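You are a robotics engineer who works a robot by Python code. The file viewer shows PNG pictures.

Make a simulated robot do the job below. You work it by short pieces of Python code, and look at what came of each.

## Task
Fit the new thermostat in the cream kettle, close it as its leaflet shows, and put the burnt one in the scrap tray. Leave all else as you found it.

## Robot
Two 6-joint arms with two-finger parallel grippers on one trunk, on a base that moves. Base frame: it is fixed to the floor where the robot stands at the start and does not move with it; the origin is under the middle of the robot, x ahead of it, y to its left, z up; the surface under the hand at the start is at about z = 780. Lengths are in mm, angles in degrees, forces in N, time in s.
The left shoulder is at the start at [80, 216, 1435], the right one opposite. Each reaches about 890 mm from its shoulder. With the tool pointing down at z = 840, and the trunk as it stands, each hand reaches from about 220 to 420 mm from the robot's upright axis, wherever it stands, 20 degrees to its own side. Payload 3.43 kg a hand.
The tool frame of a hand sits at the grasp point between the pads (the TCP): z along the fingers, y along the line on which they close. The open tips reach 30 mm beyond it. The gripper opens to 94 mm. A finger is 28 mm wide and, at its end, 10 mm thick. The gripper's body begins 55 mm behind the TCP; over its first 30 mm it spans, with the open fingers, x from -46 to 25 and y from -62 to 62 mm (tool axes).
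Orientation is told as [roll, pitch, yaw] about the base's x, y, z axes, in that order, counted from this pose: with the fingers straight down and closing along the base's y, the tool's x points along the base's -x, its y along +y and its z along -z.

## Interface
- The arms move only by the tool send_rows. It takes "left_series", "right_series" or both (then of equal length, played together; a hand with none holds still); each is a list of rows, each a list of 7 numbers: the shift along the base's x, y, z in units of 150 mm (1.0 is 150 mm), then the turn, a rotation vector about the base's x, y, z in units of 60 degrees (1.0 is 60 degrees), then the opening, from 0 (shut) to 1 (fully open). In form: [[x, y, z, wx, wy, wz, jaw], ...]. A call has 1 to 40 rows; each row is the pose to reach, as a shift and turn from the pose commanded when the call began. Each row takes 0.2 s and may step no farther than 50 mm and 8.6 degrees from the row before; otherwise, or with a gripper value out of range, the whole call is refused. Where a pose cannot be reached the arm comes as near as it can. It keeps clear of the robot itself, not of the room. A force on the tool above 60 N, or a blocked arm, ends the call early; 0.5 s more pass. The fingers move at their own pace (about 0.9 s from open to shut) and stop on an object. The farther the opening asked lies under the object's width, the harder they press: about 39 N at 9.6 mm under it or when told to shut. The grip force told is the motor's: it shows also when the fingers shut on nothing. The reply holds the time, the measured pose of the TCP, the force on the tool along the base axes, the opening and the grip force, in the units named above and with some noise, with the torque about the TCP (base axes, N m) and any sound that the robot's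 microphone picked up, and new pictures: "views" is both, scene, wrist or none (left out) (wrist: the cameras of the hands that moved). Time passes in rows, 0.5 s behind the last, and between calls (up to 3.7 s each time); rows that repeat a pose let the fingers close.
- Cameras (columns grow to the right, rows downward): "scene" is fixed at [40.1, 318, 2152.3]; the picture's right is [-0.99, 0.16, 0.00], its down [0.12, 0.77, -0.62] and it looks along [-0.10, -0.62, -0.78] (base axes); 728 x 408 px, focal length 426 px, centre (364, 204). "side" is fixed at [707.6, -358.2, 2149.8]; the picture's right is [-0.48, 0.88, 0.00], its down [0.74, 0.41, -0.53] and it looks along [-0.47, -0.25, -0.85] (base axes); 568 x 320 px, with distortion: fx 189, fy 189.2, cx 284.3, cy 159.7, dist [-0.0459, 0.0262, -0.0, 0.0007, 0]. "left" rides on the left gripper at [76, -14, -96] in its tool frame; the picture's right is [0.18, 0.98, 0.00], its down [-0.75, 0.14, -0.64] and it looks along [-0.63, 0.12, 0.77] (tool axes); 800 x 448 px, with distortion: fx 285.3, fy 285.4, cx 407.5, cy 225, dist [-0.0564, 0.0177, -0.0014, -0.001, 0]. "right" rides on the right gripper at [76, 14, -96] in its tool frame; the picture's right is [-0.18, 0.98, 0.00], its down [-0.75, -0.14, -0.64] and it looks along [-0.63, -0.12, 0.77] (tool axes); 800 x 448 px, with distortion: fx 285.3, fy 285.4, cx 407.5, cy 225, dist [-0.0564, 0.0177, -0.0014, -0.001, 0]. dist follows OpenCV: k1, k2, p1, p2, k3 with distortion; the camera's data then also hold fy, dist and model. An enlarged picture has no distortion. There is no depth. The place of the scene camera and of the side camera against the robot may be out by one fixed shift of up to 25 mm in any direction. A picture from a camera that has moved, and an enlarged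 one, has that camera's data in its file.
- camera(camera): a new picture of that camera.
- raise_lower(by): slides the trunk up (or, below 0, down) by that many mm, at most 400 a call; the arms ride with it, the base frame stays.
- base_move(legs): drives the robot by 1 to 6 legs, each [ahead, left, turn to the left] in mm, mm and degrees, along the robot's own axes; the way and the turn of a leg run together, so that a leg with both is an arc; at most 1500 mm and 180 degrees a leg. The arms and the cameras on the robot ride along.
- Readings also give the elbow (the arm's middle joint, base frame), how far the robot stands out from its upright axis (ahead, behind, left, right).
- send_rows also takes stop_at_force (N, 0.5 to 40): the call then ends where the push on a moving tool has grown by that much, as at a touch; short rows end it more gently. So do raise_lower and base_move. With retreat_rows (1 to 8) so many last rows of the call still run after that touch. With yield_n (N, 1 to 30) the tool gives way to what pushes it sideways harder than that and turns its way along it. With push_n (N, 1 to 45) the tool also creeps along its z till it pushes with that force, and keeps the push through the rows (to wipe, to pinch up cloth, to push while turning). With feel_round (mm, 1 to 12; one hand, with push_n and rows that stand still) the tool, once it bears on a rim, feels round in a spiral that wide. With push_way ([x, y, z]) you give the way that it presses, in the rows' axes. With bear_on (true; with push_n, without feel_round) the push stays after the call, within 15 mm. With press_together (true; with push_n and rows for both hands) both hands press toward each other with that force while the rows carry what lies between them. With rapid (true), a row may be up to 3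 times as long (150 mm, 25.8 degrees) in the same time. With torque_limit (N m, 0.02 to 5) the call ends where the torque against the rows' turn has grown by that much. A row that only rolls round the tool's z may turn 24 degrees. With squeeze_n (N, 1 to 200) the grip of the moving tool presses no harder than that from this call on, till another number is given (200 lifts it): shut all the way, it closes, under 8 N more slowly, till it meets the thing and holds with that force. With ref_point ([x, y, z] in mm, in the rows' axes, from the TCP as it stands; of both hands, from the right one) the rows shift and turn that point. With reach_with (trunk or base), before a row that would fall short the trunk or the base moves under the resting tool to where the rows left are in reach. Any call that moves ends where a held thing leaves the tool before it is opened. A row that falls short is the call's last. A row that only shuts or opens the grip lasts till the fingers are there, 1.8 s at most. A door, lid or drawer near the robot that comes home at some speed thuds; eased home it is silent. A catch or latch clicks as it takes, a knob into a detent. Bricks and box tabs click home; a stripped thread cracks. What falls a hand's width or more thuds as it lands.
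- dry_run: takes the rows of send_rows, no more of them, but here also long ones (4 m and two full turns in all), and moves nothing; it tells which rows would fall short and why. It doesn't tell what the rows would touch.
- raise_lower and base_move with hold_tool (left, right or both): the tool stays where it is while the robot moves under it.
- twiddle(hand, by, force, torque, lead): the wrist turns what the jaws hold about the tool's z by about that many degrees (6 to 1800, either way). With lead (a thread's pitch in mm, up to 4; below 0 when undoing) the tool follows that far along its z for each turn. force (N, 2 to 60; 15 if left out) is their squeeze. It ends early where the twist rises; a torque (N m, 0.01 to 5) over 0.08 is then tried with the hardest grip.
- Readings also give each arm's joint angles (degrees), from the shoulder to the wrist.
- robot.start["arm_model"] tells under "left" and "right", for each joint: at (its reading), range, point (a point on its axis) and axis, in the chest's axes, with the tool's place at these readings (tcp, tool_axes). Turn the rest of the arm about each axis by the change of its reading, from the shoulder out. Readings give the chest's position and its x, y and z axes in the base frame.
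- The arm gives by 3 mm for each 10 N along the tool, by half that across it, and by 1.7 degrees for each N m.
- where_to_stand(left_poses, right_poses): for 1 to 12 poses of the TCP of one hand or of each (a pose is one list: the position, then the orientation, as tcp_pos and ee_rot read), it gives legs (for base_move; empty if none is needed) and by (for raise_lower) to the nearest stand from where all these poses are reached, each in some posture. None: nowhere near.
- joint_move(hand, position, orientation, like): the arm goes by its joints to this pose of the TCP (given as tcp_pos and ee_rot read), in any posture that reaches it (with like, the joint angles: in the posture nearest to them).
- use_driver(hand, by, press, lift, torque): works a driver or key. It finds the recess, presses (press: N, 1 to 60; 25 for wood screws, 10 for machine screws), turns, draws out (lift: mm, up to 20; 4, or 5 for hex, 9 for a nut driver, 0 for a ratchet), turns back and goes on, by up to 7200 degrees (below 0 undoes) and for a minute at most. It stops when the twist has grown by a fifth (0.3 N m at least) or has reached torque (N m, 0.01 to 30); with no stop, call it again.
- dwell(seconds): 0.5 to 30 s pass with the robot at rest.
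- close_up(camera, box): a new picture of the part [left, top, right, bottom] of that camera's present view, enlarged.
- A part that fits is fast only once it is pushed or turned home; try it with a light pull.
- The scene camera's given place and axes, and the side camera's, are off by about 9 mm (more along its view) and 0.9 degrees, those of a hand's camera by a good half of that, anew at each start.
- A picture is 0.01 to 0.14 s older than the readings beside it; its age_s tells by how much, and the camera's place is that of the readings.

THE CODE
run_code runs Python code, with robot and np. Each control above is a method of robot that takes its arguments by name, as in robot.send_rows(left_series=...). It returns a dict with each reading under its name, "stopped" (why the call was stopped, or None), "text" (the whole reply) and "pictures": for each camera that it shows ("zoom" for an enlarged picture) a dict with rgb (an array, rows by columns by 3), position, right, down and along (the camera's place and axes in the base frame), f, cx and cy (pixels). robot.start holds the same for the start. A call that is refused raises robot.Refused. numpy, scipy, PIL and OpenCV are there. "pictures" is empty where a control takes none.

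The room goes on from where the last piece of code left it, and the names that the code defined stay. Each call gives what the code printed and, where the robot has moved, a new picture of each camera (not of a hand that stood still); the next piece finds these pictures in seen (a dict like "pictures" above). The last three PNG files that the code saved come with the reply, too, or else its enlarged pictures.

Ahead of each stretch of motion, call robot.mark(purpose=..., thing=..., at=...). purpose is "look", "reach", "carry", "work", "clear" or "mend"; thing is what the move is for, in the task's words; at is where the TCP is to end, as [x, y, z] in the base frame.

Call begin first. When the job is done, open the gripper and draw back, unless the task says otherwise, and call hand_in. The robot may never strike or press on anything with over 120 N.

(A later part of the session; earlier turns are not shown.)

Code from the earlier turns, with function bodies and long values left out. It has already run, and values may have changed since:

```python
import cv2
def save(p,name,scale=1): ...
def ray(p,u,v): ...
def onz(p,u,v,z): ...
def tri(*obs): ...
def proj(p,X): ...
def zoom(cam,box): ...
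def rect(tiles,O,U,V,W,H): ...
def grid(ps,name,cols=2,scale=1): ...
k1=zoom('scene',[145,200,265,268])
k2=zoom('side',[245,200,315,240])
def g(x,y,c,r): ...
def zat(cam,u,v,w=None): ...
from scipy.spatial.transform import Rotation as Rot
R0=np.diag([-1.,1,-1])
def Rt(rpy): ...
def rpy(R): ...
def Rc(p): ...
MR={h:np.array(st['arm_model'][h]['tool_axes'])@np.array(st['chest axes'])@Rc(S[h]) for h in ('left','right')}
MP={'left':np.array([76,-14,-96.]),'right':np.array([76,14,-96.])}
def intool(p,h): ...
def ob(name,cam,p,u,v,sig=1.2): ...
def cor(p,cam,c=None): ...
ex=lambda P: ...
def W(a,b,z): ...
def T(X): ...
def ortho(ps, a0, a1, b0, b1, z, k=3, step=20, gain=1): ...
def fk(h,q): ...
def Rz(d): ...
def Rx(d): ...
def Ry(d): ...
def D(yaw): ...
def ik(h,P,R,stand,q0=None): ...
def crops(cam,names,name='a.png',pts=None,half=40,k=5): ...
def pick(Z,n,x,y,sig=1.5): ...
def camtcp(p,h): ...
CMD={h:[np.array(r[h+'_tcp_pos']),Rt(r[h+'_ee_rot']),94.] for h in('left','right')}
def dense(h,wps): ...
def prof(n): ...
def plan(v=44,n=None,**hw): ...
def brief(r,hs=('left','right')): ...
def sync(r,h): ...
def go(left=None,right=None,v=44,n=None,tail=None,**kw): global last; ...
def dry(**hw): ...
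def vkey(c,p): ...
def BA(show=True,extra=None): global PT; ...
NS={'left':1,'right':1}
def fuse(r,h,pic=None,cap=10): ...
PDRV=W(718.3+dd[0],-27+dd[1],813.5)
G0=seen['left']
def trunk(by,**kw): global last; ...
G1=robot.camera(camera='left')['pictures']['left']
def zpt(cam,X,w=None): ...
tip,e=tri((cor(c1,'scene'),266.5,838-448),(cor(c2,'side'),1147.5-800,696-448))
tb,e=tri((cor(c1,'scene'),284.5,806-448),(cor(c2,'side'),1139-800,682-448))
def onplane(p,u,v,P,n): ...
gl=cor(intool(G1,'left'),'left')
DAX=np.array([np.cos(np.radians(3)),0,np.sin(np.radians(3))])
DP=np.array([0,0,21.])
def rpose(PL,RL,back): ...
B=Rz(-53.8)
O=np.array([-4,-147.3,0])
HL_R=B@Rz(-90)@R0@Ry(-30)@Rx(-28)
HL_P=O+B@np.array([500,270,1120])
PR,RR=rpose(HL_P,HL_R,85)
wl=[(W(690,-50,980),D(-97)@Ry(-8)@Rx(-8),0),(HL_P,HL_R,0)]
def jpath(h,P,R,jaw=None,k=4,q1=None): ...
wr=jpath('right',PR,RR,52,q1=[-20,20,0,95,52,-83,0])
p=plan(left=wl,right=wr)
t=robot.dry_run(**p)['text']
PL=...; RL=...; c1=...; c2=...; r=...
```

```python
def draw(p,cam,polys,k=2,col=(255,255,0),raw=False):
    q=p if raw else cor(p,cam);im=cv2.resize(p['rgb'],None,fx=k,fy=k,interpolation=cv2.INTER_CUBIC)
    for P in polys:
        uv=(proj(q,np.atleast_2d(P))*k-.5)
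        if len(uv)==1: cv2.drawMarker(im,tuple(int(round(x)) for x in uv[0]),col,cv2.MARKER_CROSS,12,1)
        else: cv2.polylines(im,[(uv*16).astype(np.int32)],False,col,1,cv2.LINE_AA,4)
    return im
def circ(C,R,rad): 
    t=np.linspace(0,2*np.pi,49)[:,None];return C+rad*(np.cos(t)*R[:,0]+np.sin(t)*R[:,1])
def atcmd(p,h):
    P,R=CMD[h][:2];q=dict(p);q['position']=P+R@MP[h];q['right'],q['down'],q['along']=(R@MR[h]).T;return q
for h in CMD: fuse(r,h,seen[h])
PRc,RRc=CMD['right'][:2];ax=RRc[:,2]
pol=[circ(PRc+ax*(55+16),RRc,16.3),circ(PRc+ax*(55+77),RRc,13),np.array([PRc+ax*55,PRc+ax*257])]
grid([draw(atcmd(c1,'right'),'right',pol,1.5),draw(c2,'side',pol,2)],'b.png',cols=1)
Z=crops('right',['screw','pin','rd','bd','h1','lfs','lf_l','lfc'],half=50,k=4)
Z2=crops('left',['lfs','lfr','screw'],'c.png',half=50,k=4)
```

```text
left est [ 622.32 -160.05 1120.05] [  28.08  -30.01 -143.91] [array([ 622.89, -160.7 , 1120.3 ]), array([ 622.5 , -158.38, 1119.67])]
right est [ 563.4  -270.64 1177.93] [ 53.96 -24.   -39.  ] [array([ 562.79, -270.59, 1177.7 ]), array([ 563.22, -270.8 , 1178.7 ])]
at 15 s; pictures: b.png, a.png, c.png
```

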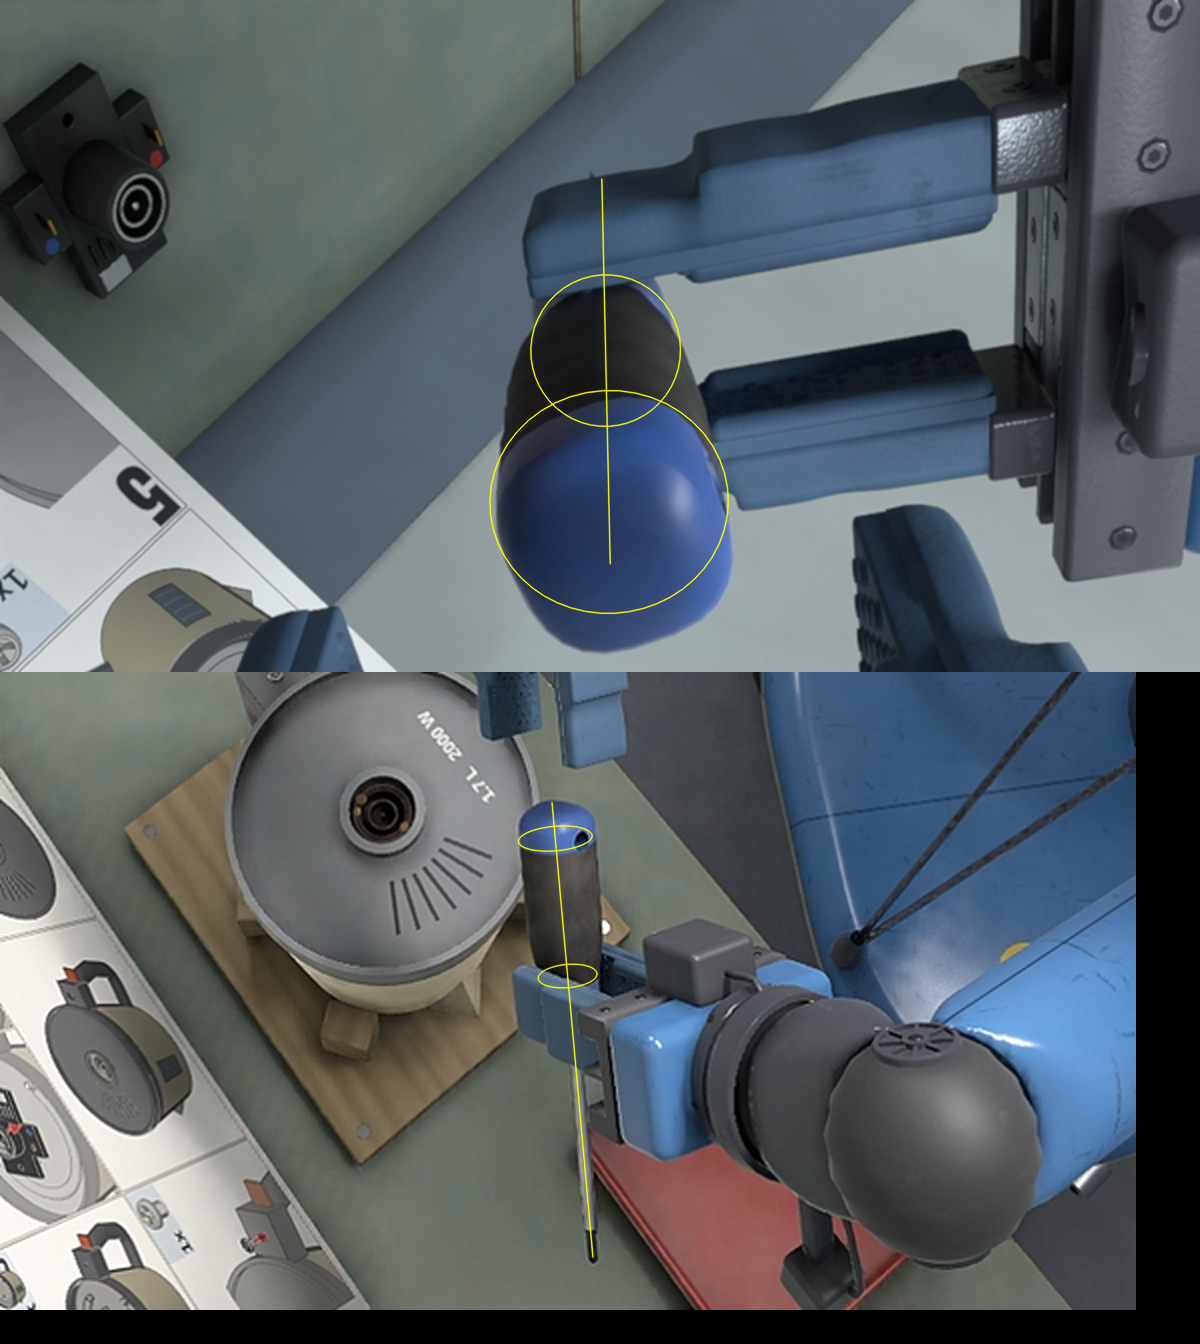

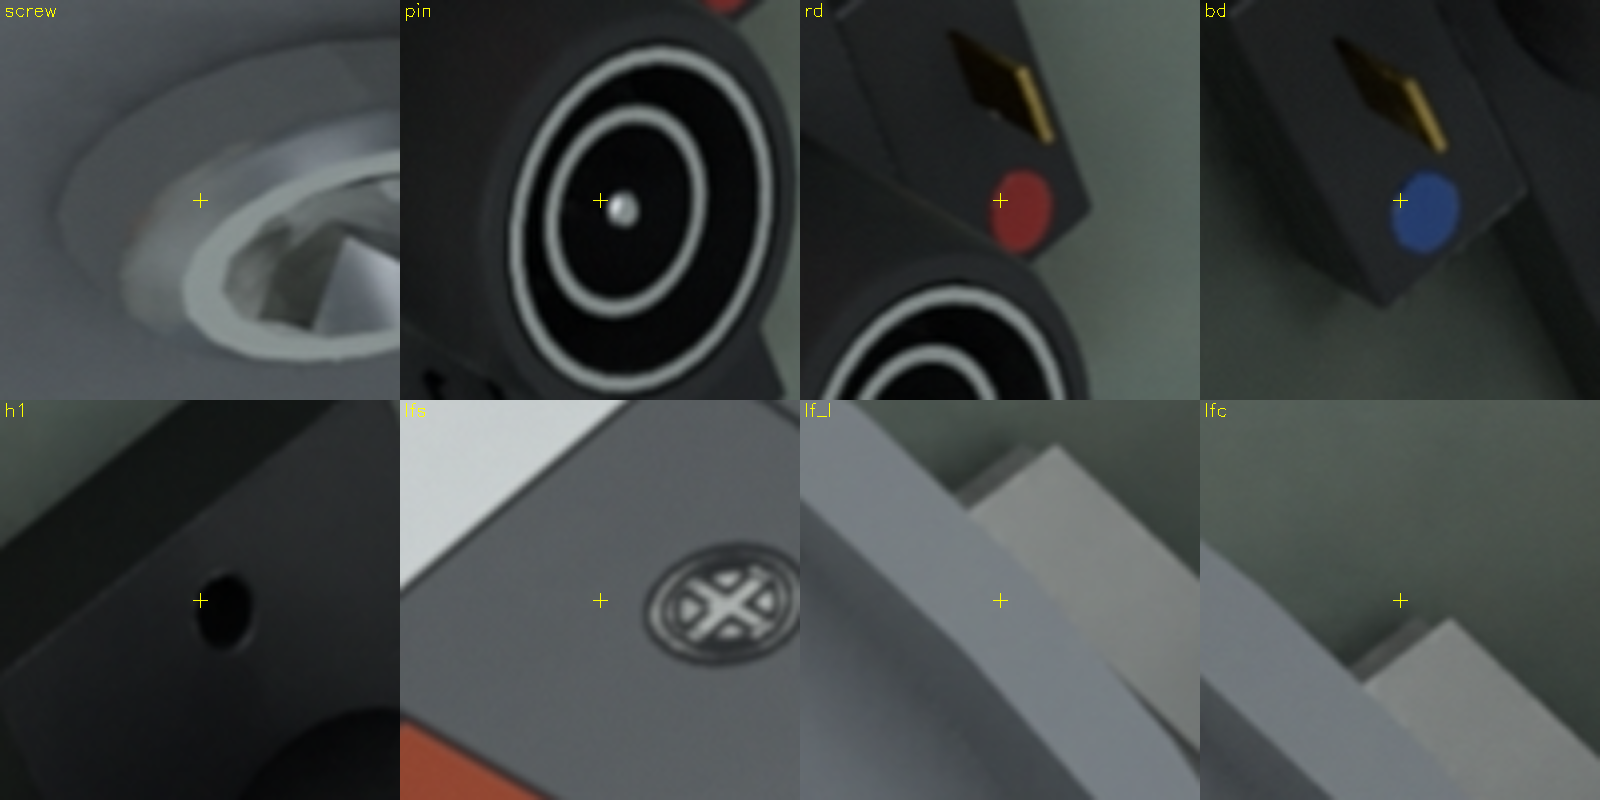

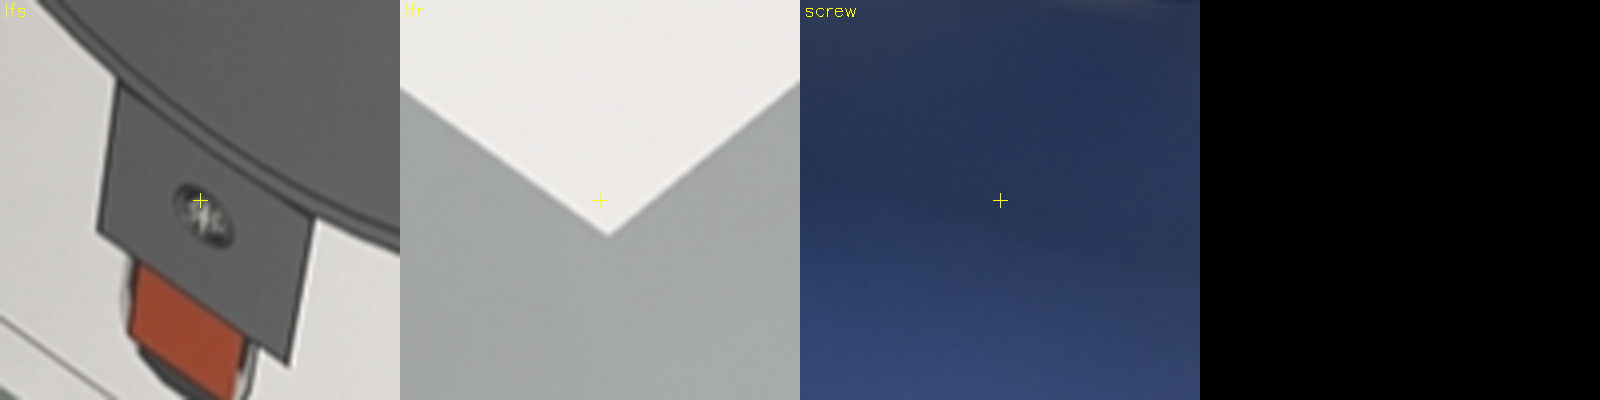

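```python
for n,x,y in(('pin',624,210),('rd',1022,211),('bd',1426,212),('h1',224,612),('lfs',728,605),('lfc',1450,618)): pick(Z,n,x,y,2)
pick(Z2,'lfs',205,216);pick(Z2,'lfr',608,237)
zs=Z['screw'][1];save(zs,'a.png',2)
zk=zpt('right',W(627,-330,985),400);save(zk,'b.png',2)
```

```text
at 15 s; pictures: a.png, b.png
```

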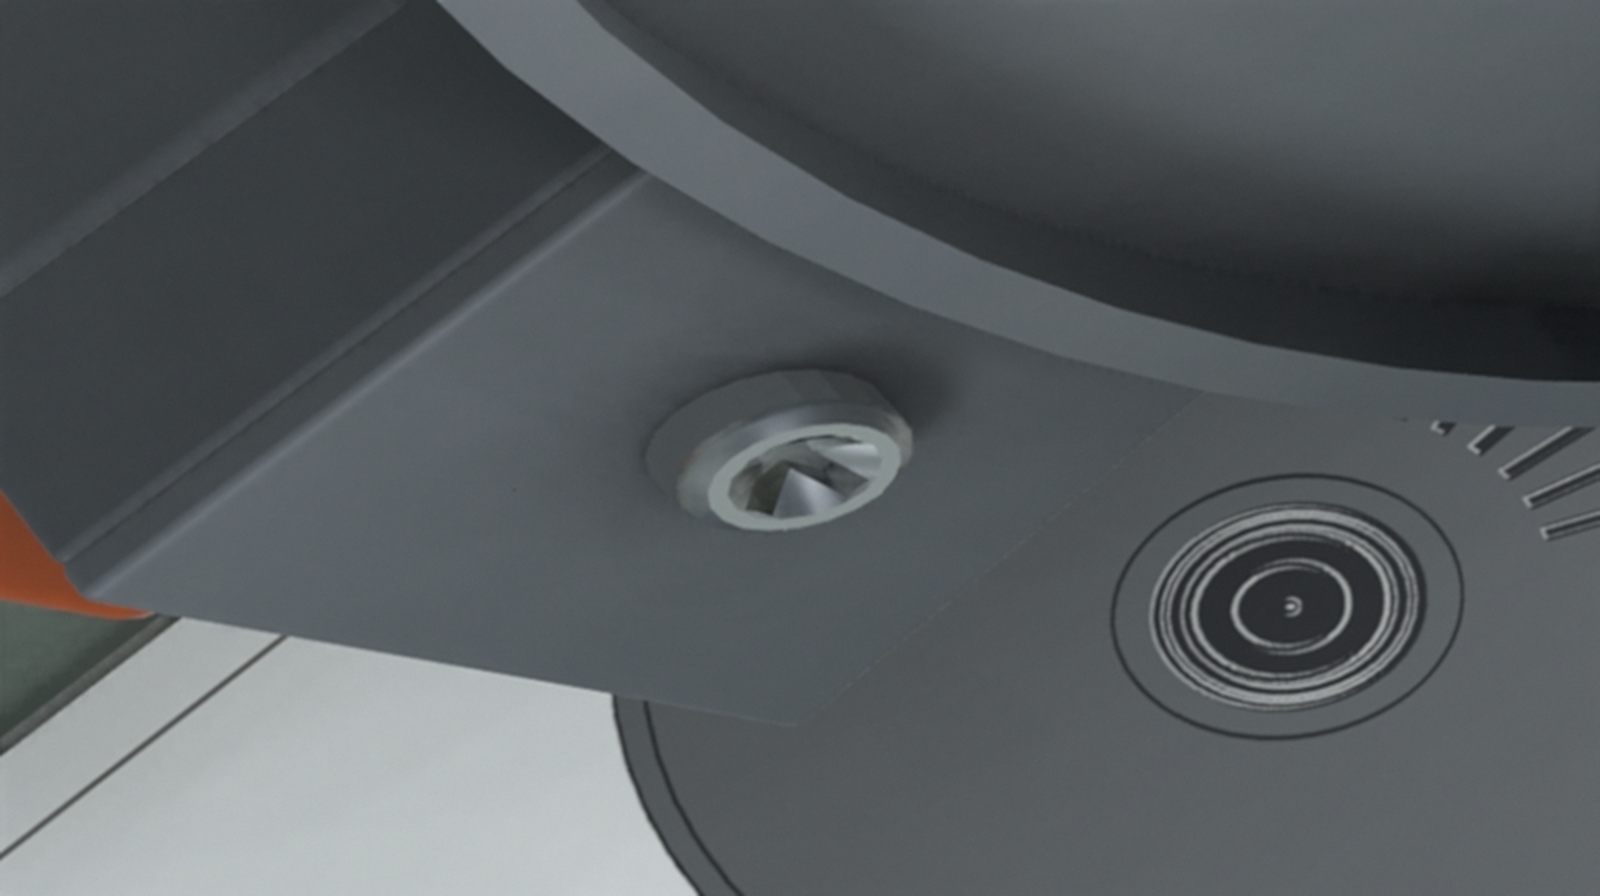

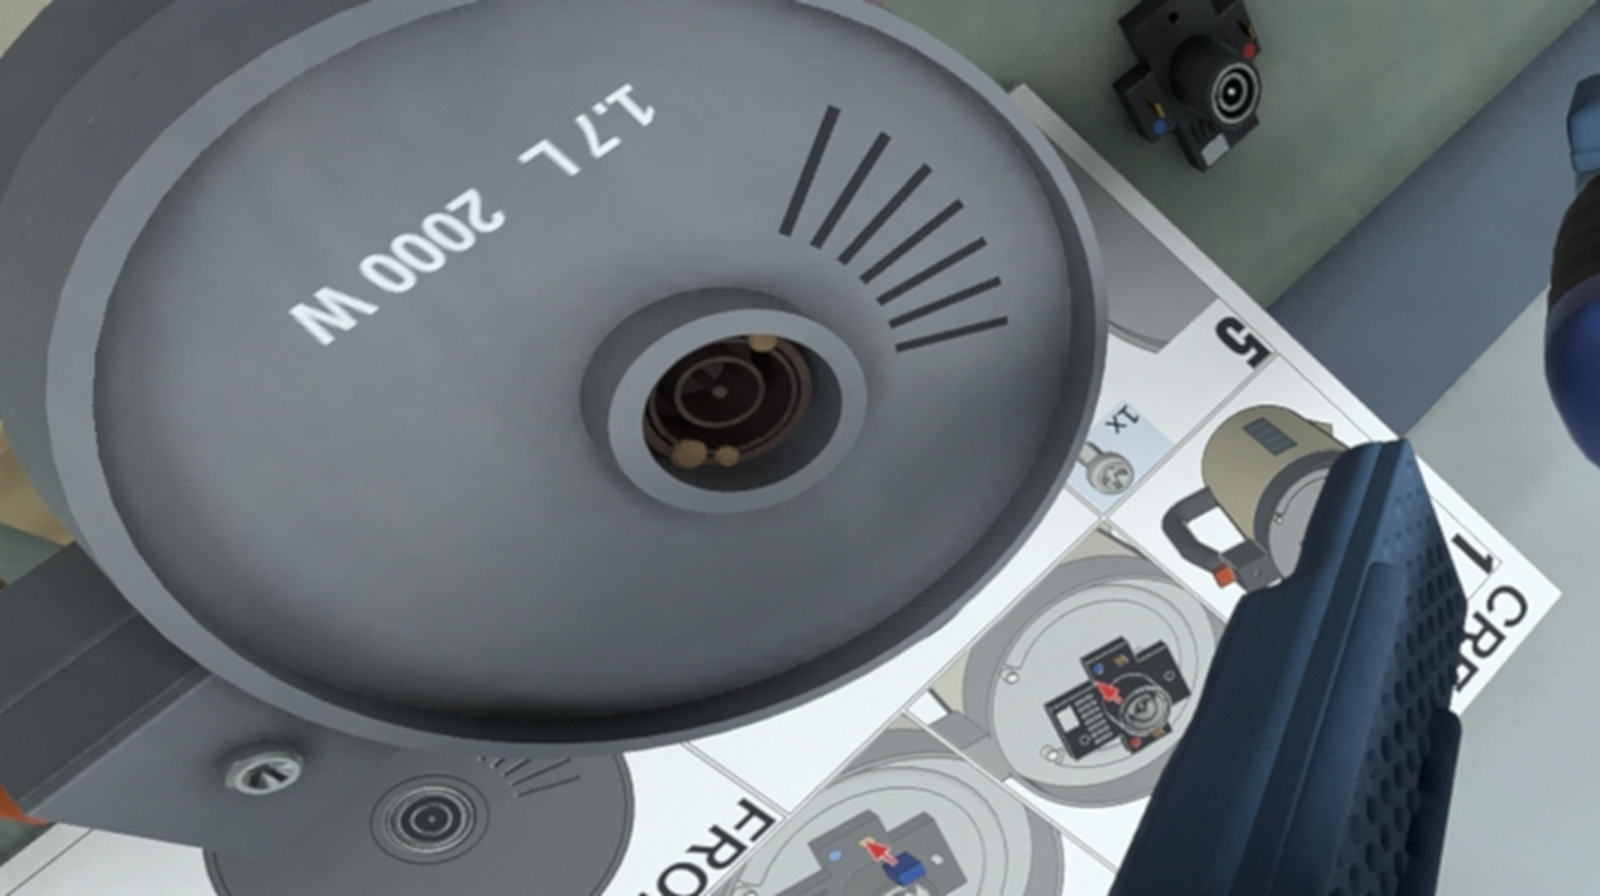

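```python
ob('screw','right',zs,805/2,477/2,2)
for n,a,b,c in (('opin',(719,391),(660,418),(534,298)),('v1',(833,107),(671,598),(680,355)),('v7',(1006,321),(465,550),(554,459))):
    ob(n,'right',zk,a[0]/2,a[1]/2);ob(n,'scene',k1,b[0]/2,b[1]/2);ob(n,'side',k2,c[0]/2,c[1]/2)
for n,a,b,c in (('tabf',(798,726),(790,95),(336,102)),('tabn',(88,596),(895,113),(400,56))):
    ob(n,'right',zs,a[0]/2,a[1]/2,4);ob(n,'scene',k1,b[0]/2,b[1]/2);ob(n,'side',k2,c[0]/2,c[1]/2)
ob('lft','right',zk,780,297)
BA(['screw','opin','v1','v7','tabf','tabn','pin','tc','rd','bd'],ex)
DAX=np.array([np.cos(np.radians(3.7)),0,np.sin(np.radians(3.7))]);DP=np.array([0,0,21.4])
PR,RR=rpose(*CMD['left'][:2],0)
dry(right=[(PR,RR,52)])
robot.mark(purpose='reach',thing='screwdriver',at=PR.tolist())
r=go(right=[(PR,RR,52)],v=30);fuse(r,'right');brief(r,['left'])
```

```text
scene [-10.27   7.1   10.51  -0.5    0.13  -0.04] [4.43 4.19 3.36 0.15 0.17 0.12]
side [ 5.02  6.7  13.46  0.29  0.08  0.08] [5.03 4.3  3.44 0.21 0.22 0.14]
left [ 5.33 -1.4  -0.12  0.01 -0.06 -0.3 ] [0.43 0.5  1.   0.16 0.12 0.1 ]
right [-1.41 -2.99  2.52 -0.   -0.25  0.03] [0.55 0.45 0.99 0.14 0.17 0.11]
finger [-0.36  0.77]
bd [ 814.56 -110.87  789.98] [0.92 0.81 1.19]
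opin [ 627.63 -312.6   984.67] [0.92 0.85 1.32]
pin [805.3  -81.95 811.29] [0.89 0.8  1.18]
rd [813.58 -52.85 789.91] [0.91 0.89 1.29]
screw [ 627.4  -405.53  989.75] [0.93 1.15 1.45]
tabf [ 642.88 -421.88  985.71] [0.95 1.21 1.49]
tabn [ 611.32 -421.89  985.98] [0.9  1.26 1.6 ]
tc [467.91 235.17 779.86] [1.32 1.35 2.26]
v1 [ 597.45 -260.96  985.4 ] [0.86 0.73 1.27]
v7 [ 657.58 -261.02  985.28] [0.93 0.8  1.21]
[('lfc', 'scene', array([-0.3,  1.6]))]
4 rows every row is in reach
right T [ 602.56 -211.67 1131.2 ] rot [53.2, -24.1, -38.8] F [ 0.25 -0.33  0.3 ] M [-0.   -0.02 -0.03] w 54.1 0.0 q [-31.5, 24.1, 0.0, 82.9, 46.6, -73.5, 4.7]
t 16.5 chest [-3.6, -148.4, 1502.9] ["right joints allow a turn about the tool's z of: [160.0, -170.0]"]
right est [ 602.53 -210.09 1132.07] [ 53.1  -24.06 -38.95] [array([ 602.56, -211.67, 1131.2 ])]
left T [ 622.85 -160.61 1120.4 ] rot [28.1, -30.0, -144.0] F [ 0.25 -0.33 -0.1 ] M [ 0.02 -0.02  0.  ] w 27.4 39.3 q [23.9, 4.4, 0.0, 116.7, 37.3, -100.4, -92.5]
t 16.5 chest [-3.6, -148.4, 1502.9] ["right joints allow a turn about the tool's z of: [160.0, -170.0]"]
at 16 s; pictures: scene, right, side
```

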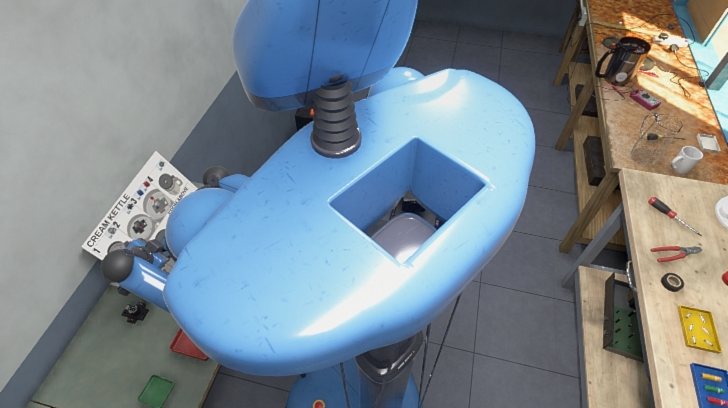

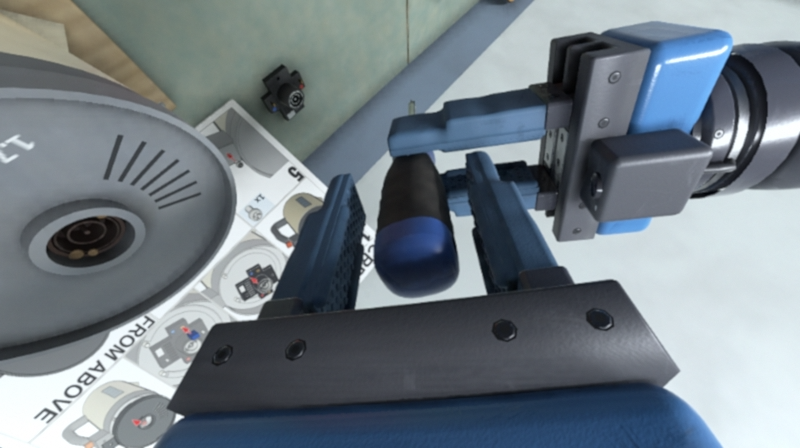

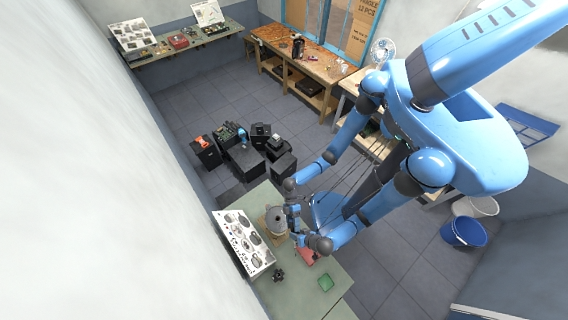

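```python
def jaw(h,mm,k=1,**kw):
    global last
    last=r=robot.send_rows(**{h+'_series':[[0,0,0,0,0,0,mm/94]]*k},**kw);CMD[h][2]=mm;brief(r,[h]);return r
r=jaw('right',0,2,squeeze_n=200);brief(r,['left'])
for h in CMD: fuse(r,h,robot.camera(camera=h)['pictures'][h])
PRc,RRc=CMD['right'][:2];ax=RRc[:,2]
HR_P,HR_R=PRc.copy(),RRc.copy();HL_P,HL_R=CMD['left'][0].copy(),CMD['left'][1].copy()
c1=zpt('right',PRc+ax*30,400);c2=zpt('side',PRc+ax*70)
pol=[circ(PRc+ax*(-30+16),RRc,16.3),np.array([PRc-ax*30,PRc+ax*174])]
grid([draw(atcmd(c1,'right'),'right',pol,1.5),draw(c2,'side',pol,2)],'b.png',cols=1)
```

```text
right T [ 602.37 -211.74 1131.7 ] rot [53.0, -24.5, -38.6] F [-0.51 -0.33  0.4 ] M [-0.16 -0.24  0.16] w 30.0 39.4 q [-31.5, 24.0, 0.0, 83.0, 46.6, -73.5, 4.3]
t 17.6 chest [-3.6, -148.3, 1502.9] ['left_mean force: [0.3, -0.53, -1.46]', 'right_mean force: [-0.3, 0.4, 0.61]', "right joints allow a turn about the tool's z of: [160.0, -170.0]"]
left T [ 622.89 -160.7  1120.  ] rot [27.5, -30.0, -143.8] F [ 0.58 -0.08 -2.7 ] M [ 0.22  0.23 -0.13] w 27.4 39.1 q [23.7, 4.7, 0.0, 116.4, 37.1, -101.0, -92.5]
t 17.6 chest [-3.6, -148.3, 1502.9] ['left_mean force: [0.3, -0.53, -1.46]', 'right_mean force: [-0.3, 0.4, 0.61]', "right joints allow a turn about the tool's z of: [160.0, -170.0]"]
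left est [ 622.6  -160.14 1119.92] [  27.94  -30.01 -143.88] [array([ 622.89, -160.7 , 1120.  ]), array([ 623.95, -160.09, 1119.12])]
right est [ 602.44 -210.27 1132.23] [ 53.07 -24.16 -38.86] [array([ 602.37, -211.74, 1131.7 ]), array([ 601.9 , -209.99, 1133.86])]
at 18 s; pictures: scene, right, side, b.png
```

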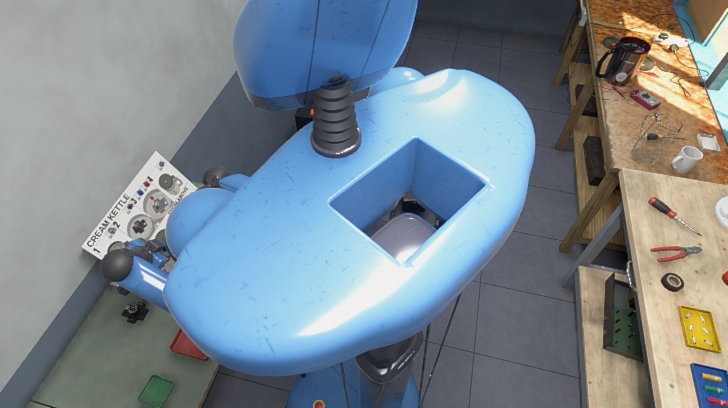

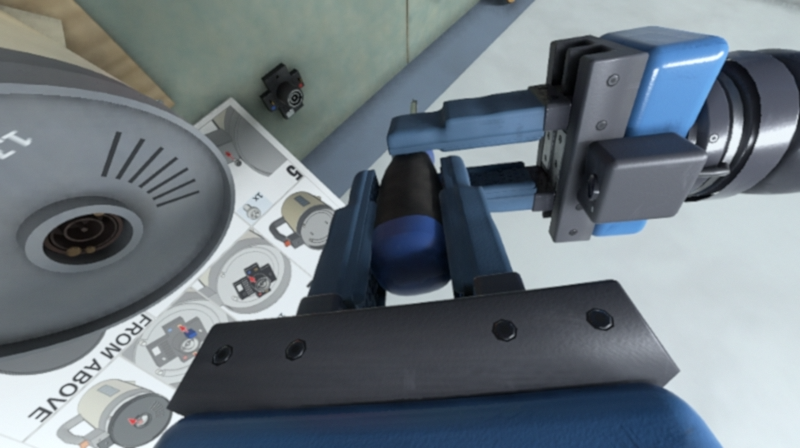

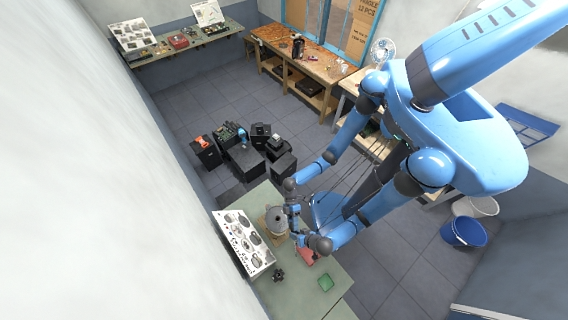

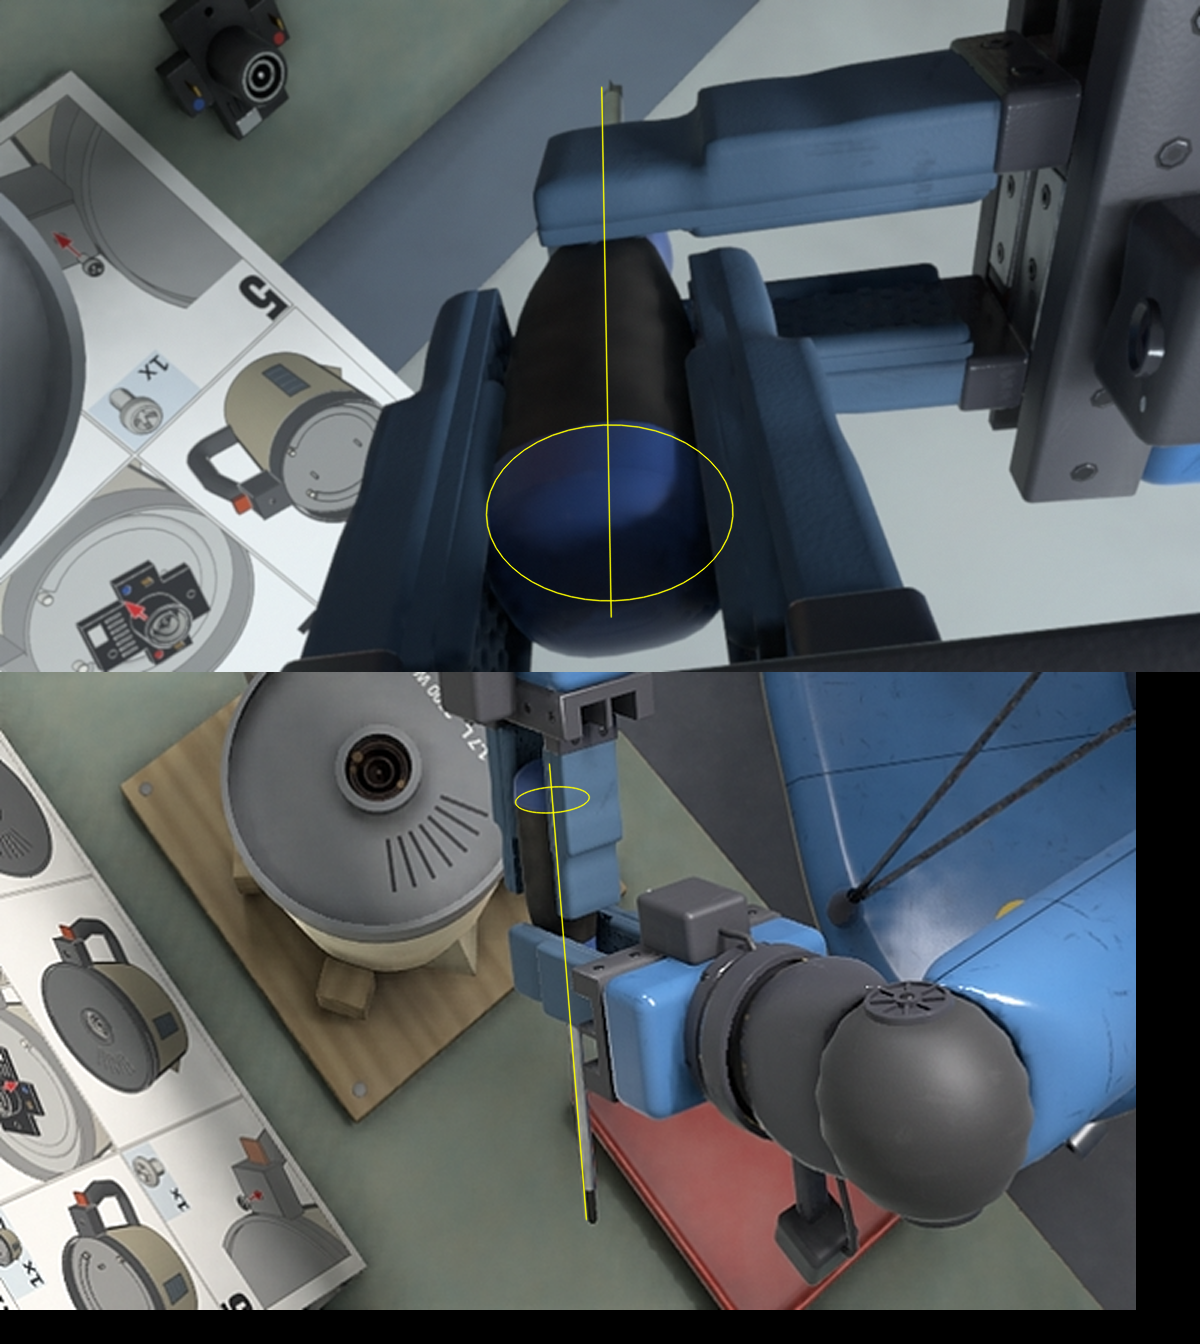

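```python
robot.mark(purpose='clear',thing='screwdriver',at=(HL_P-55*HL_R[:,2]).tolist())
sh=-HL_R[:,2]/150
r=robot.send_rows(left_series=[[0,0,0,0,0,0,55/94]]+[[*(sh*d),0,0,0,55/94] for d in (12,38,55)]);last=r
CMD['left'][0]=CMD['left'][0]-55*HL_R[:,2];CMD['left'][2]=55;brief(r);fuse(r,'left');fuse(r,'right')
PRc,RRc=CMD['right'][:2];ax=RRc[:,2]
c1=zpt('right',PRc+ax*165);c2=zpt('side',PRc+ax*100);c3=zpt('left',PRc+ax*130,300)
pol=[np.array([PRc-ax*30,PRc+ax*174])]
grid([draw(atcmd(c1,'right'),'right',pol,1),draw(c2,'side',pol,1.4),draw(atcmd(c3,'left'),'left',pol,1)],'b.png',cols=2)
from scipy.spatial.transform import Slerp
def slerp(Ra,Rb,t): return Rot.from_rotvec(t*Rot.from_matrix(Rb@Ra.T).as_rotvec()).as_matrix()@Ra
t0=PRc+ax*174;t1_=PT['screw']+[0,0,18]
wr=[]
for t,u,dz in((.33,.33,12),(.66,.66,20),(.9,.86,14),(1,1,0)):
    Rr=slerp(RRc,D(0),u);wr.append((t0+(t1_-t0)*t+[0,0,dz]-174*Rr[:,2],Rr,0));print(T(wr[-1][0]),T(wr[-1][0]+174*Rr[:,2]))
dry(right=wr)
```

```text
left T [ 611.87 -127.46 1161.7 ] rot [28.1, -29.8, -143.8] F [ 0.21 -0.24  0.5 ] M [ 0.01 -0.02  0.  ] w 54.6 0.2 q [29.1, 5.8, 0.0, 123.7, 40.7, -109.5, -90.6]
right T [ 602.52 -211.57 1131.1 ] rot [53.0, -24.1, -38.9] F [-0.12 -0.49  0.8 ] M [-0.04  0.02  0.02] w 29.8 39.4 q [-31.5, 24.1, 0.0, 82.9, 46.5, -73.6, 4.8]
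t 19.5 chest [-3.5, -148.3, 1502.9] ["left joints allow a turn about the tool's z of: [80.0, -260.0]"]
left est [ 612.78 -126.22 1161.96] [  27.96  -29.99 -143.87] [array([ 611.87, -127.46, 1161.7 ])]
right est [ 602.45 -210.4  1132.12] [ 53.07 -24.15 -38.86] [array([ 602.52, -211.57, 1131.1 ])]
[ 606.44 -283.58 1176.22] [ 663.58 -192.89 1039.16]
[ 615.6  -346.58 1201.82] [ 645.76 -297.63 1037.6 ]
[ 620.31 -394.35 1196.98] [ 632.8  -373.79 1024.65]
[ 627.4  -405.53 1181.75] [ 627.4  -405.53 1007.75]
10 rows every row is in reach
at 20 s; pictures: scene, left, side, b.png
```

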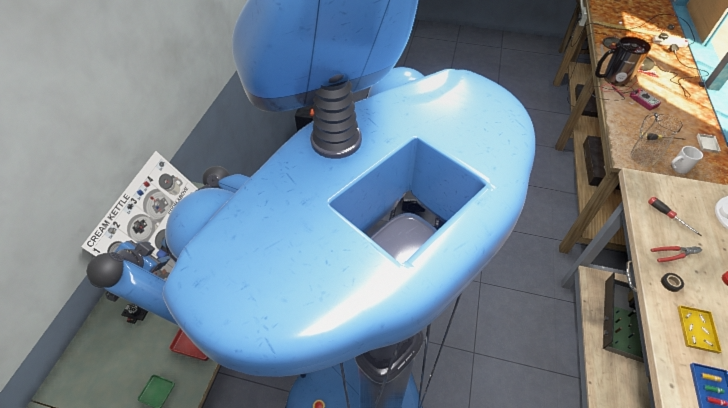

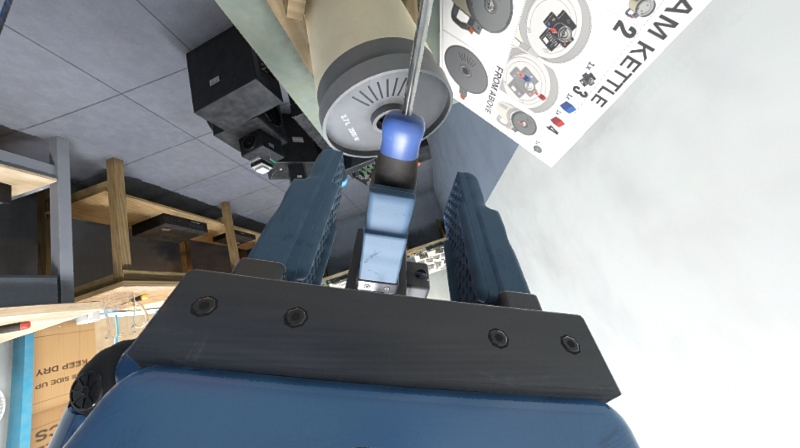

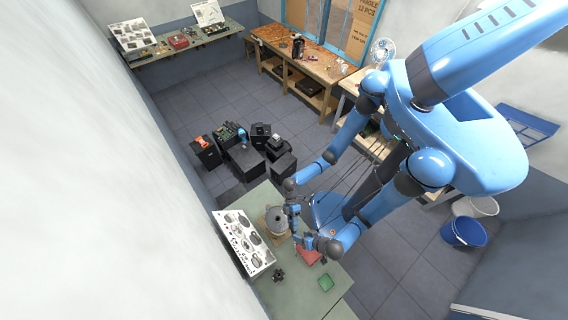

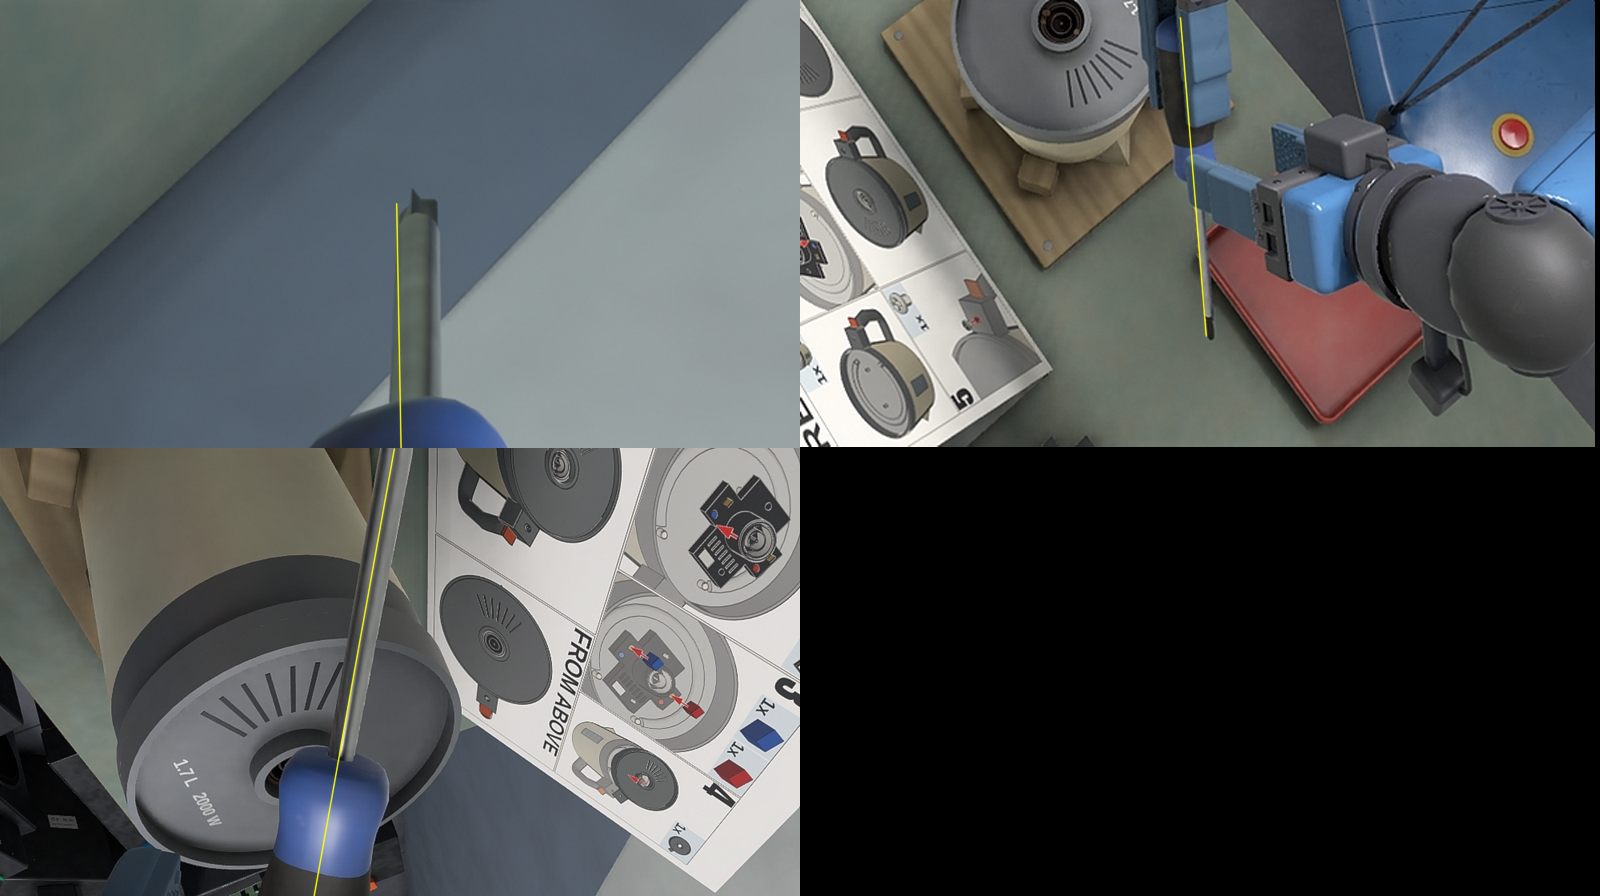

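```python
wr[-1]=(wr[-1][0]+W(0,-3,-4),D(0),0)
robot.mark(purpose='reach',thing='cover screw',at=wr[-1][0].tolist())
r=go(right=wr,v=38);fuse(r,'right',robot.camera(camera='right')['pictures']['right']);fuse(r,'left',robot.camera(camera='left')['pictures']['left'])
c1=zpt('right',PT['screw']);c2=zpt('side',PT['screw']);c3=zpt('left',PT['screw'])
save(c1,'a.png',2);save(c3,'b.png',2);save(c2,'c.png',2)
```

```text
right T [ 627.95 -408.59 1177.3 ] rot [0.0, 0.0, -23.1] F [ 0.05 -0.63 -0.9 ] M [0. 0. 0.] w 29.8 38.4 q [-26.3, 51.2, 0.0, 59.6, 0.0, -110.8, -4.3]
t 22.2 chest [-3.8, -148.4, 1502.9] ["right joints allow a turn about the tool's z of: [170.0, -160.0]"]
right est [ 627.47 -408.41 1177.85] [ -0.    0.  -23.1] [array([ 627.95, -408.59, 1177.3 ]), array([ 627.57, -407.23, 1179.08])]
left est [ 612.63 -126.36 1161.83] [  27.97  -29.99 -143.86] [array([ 611.87, -127.46, 1161.6 ]), array([ 612.1 , -126.48, 1160.9 ])]
at 22 s; pictures: scene, right, side, a.png, b.png, c.png
```

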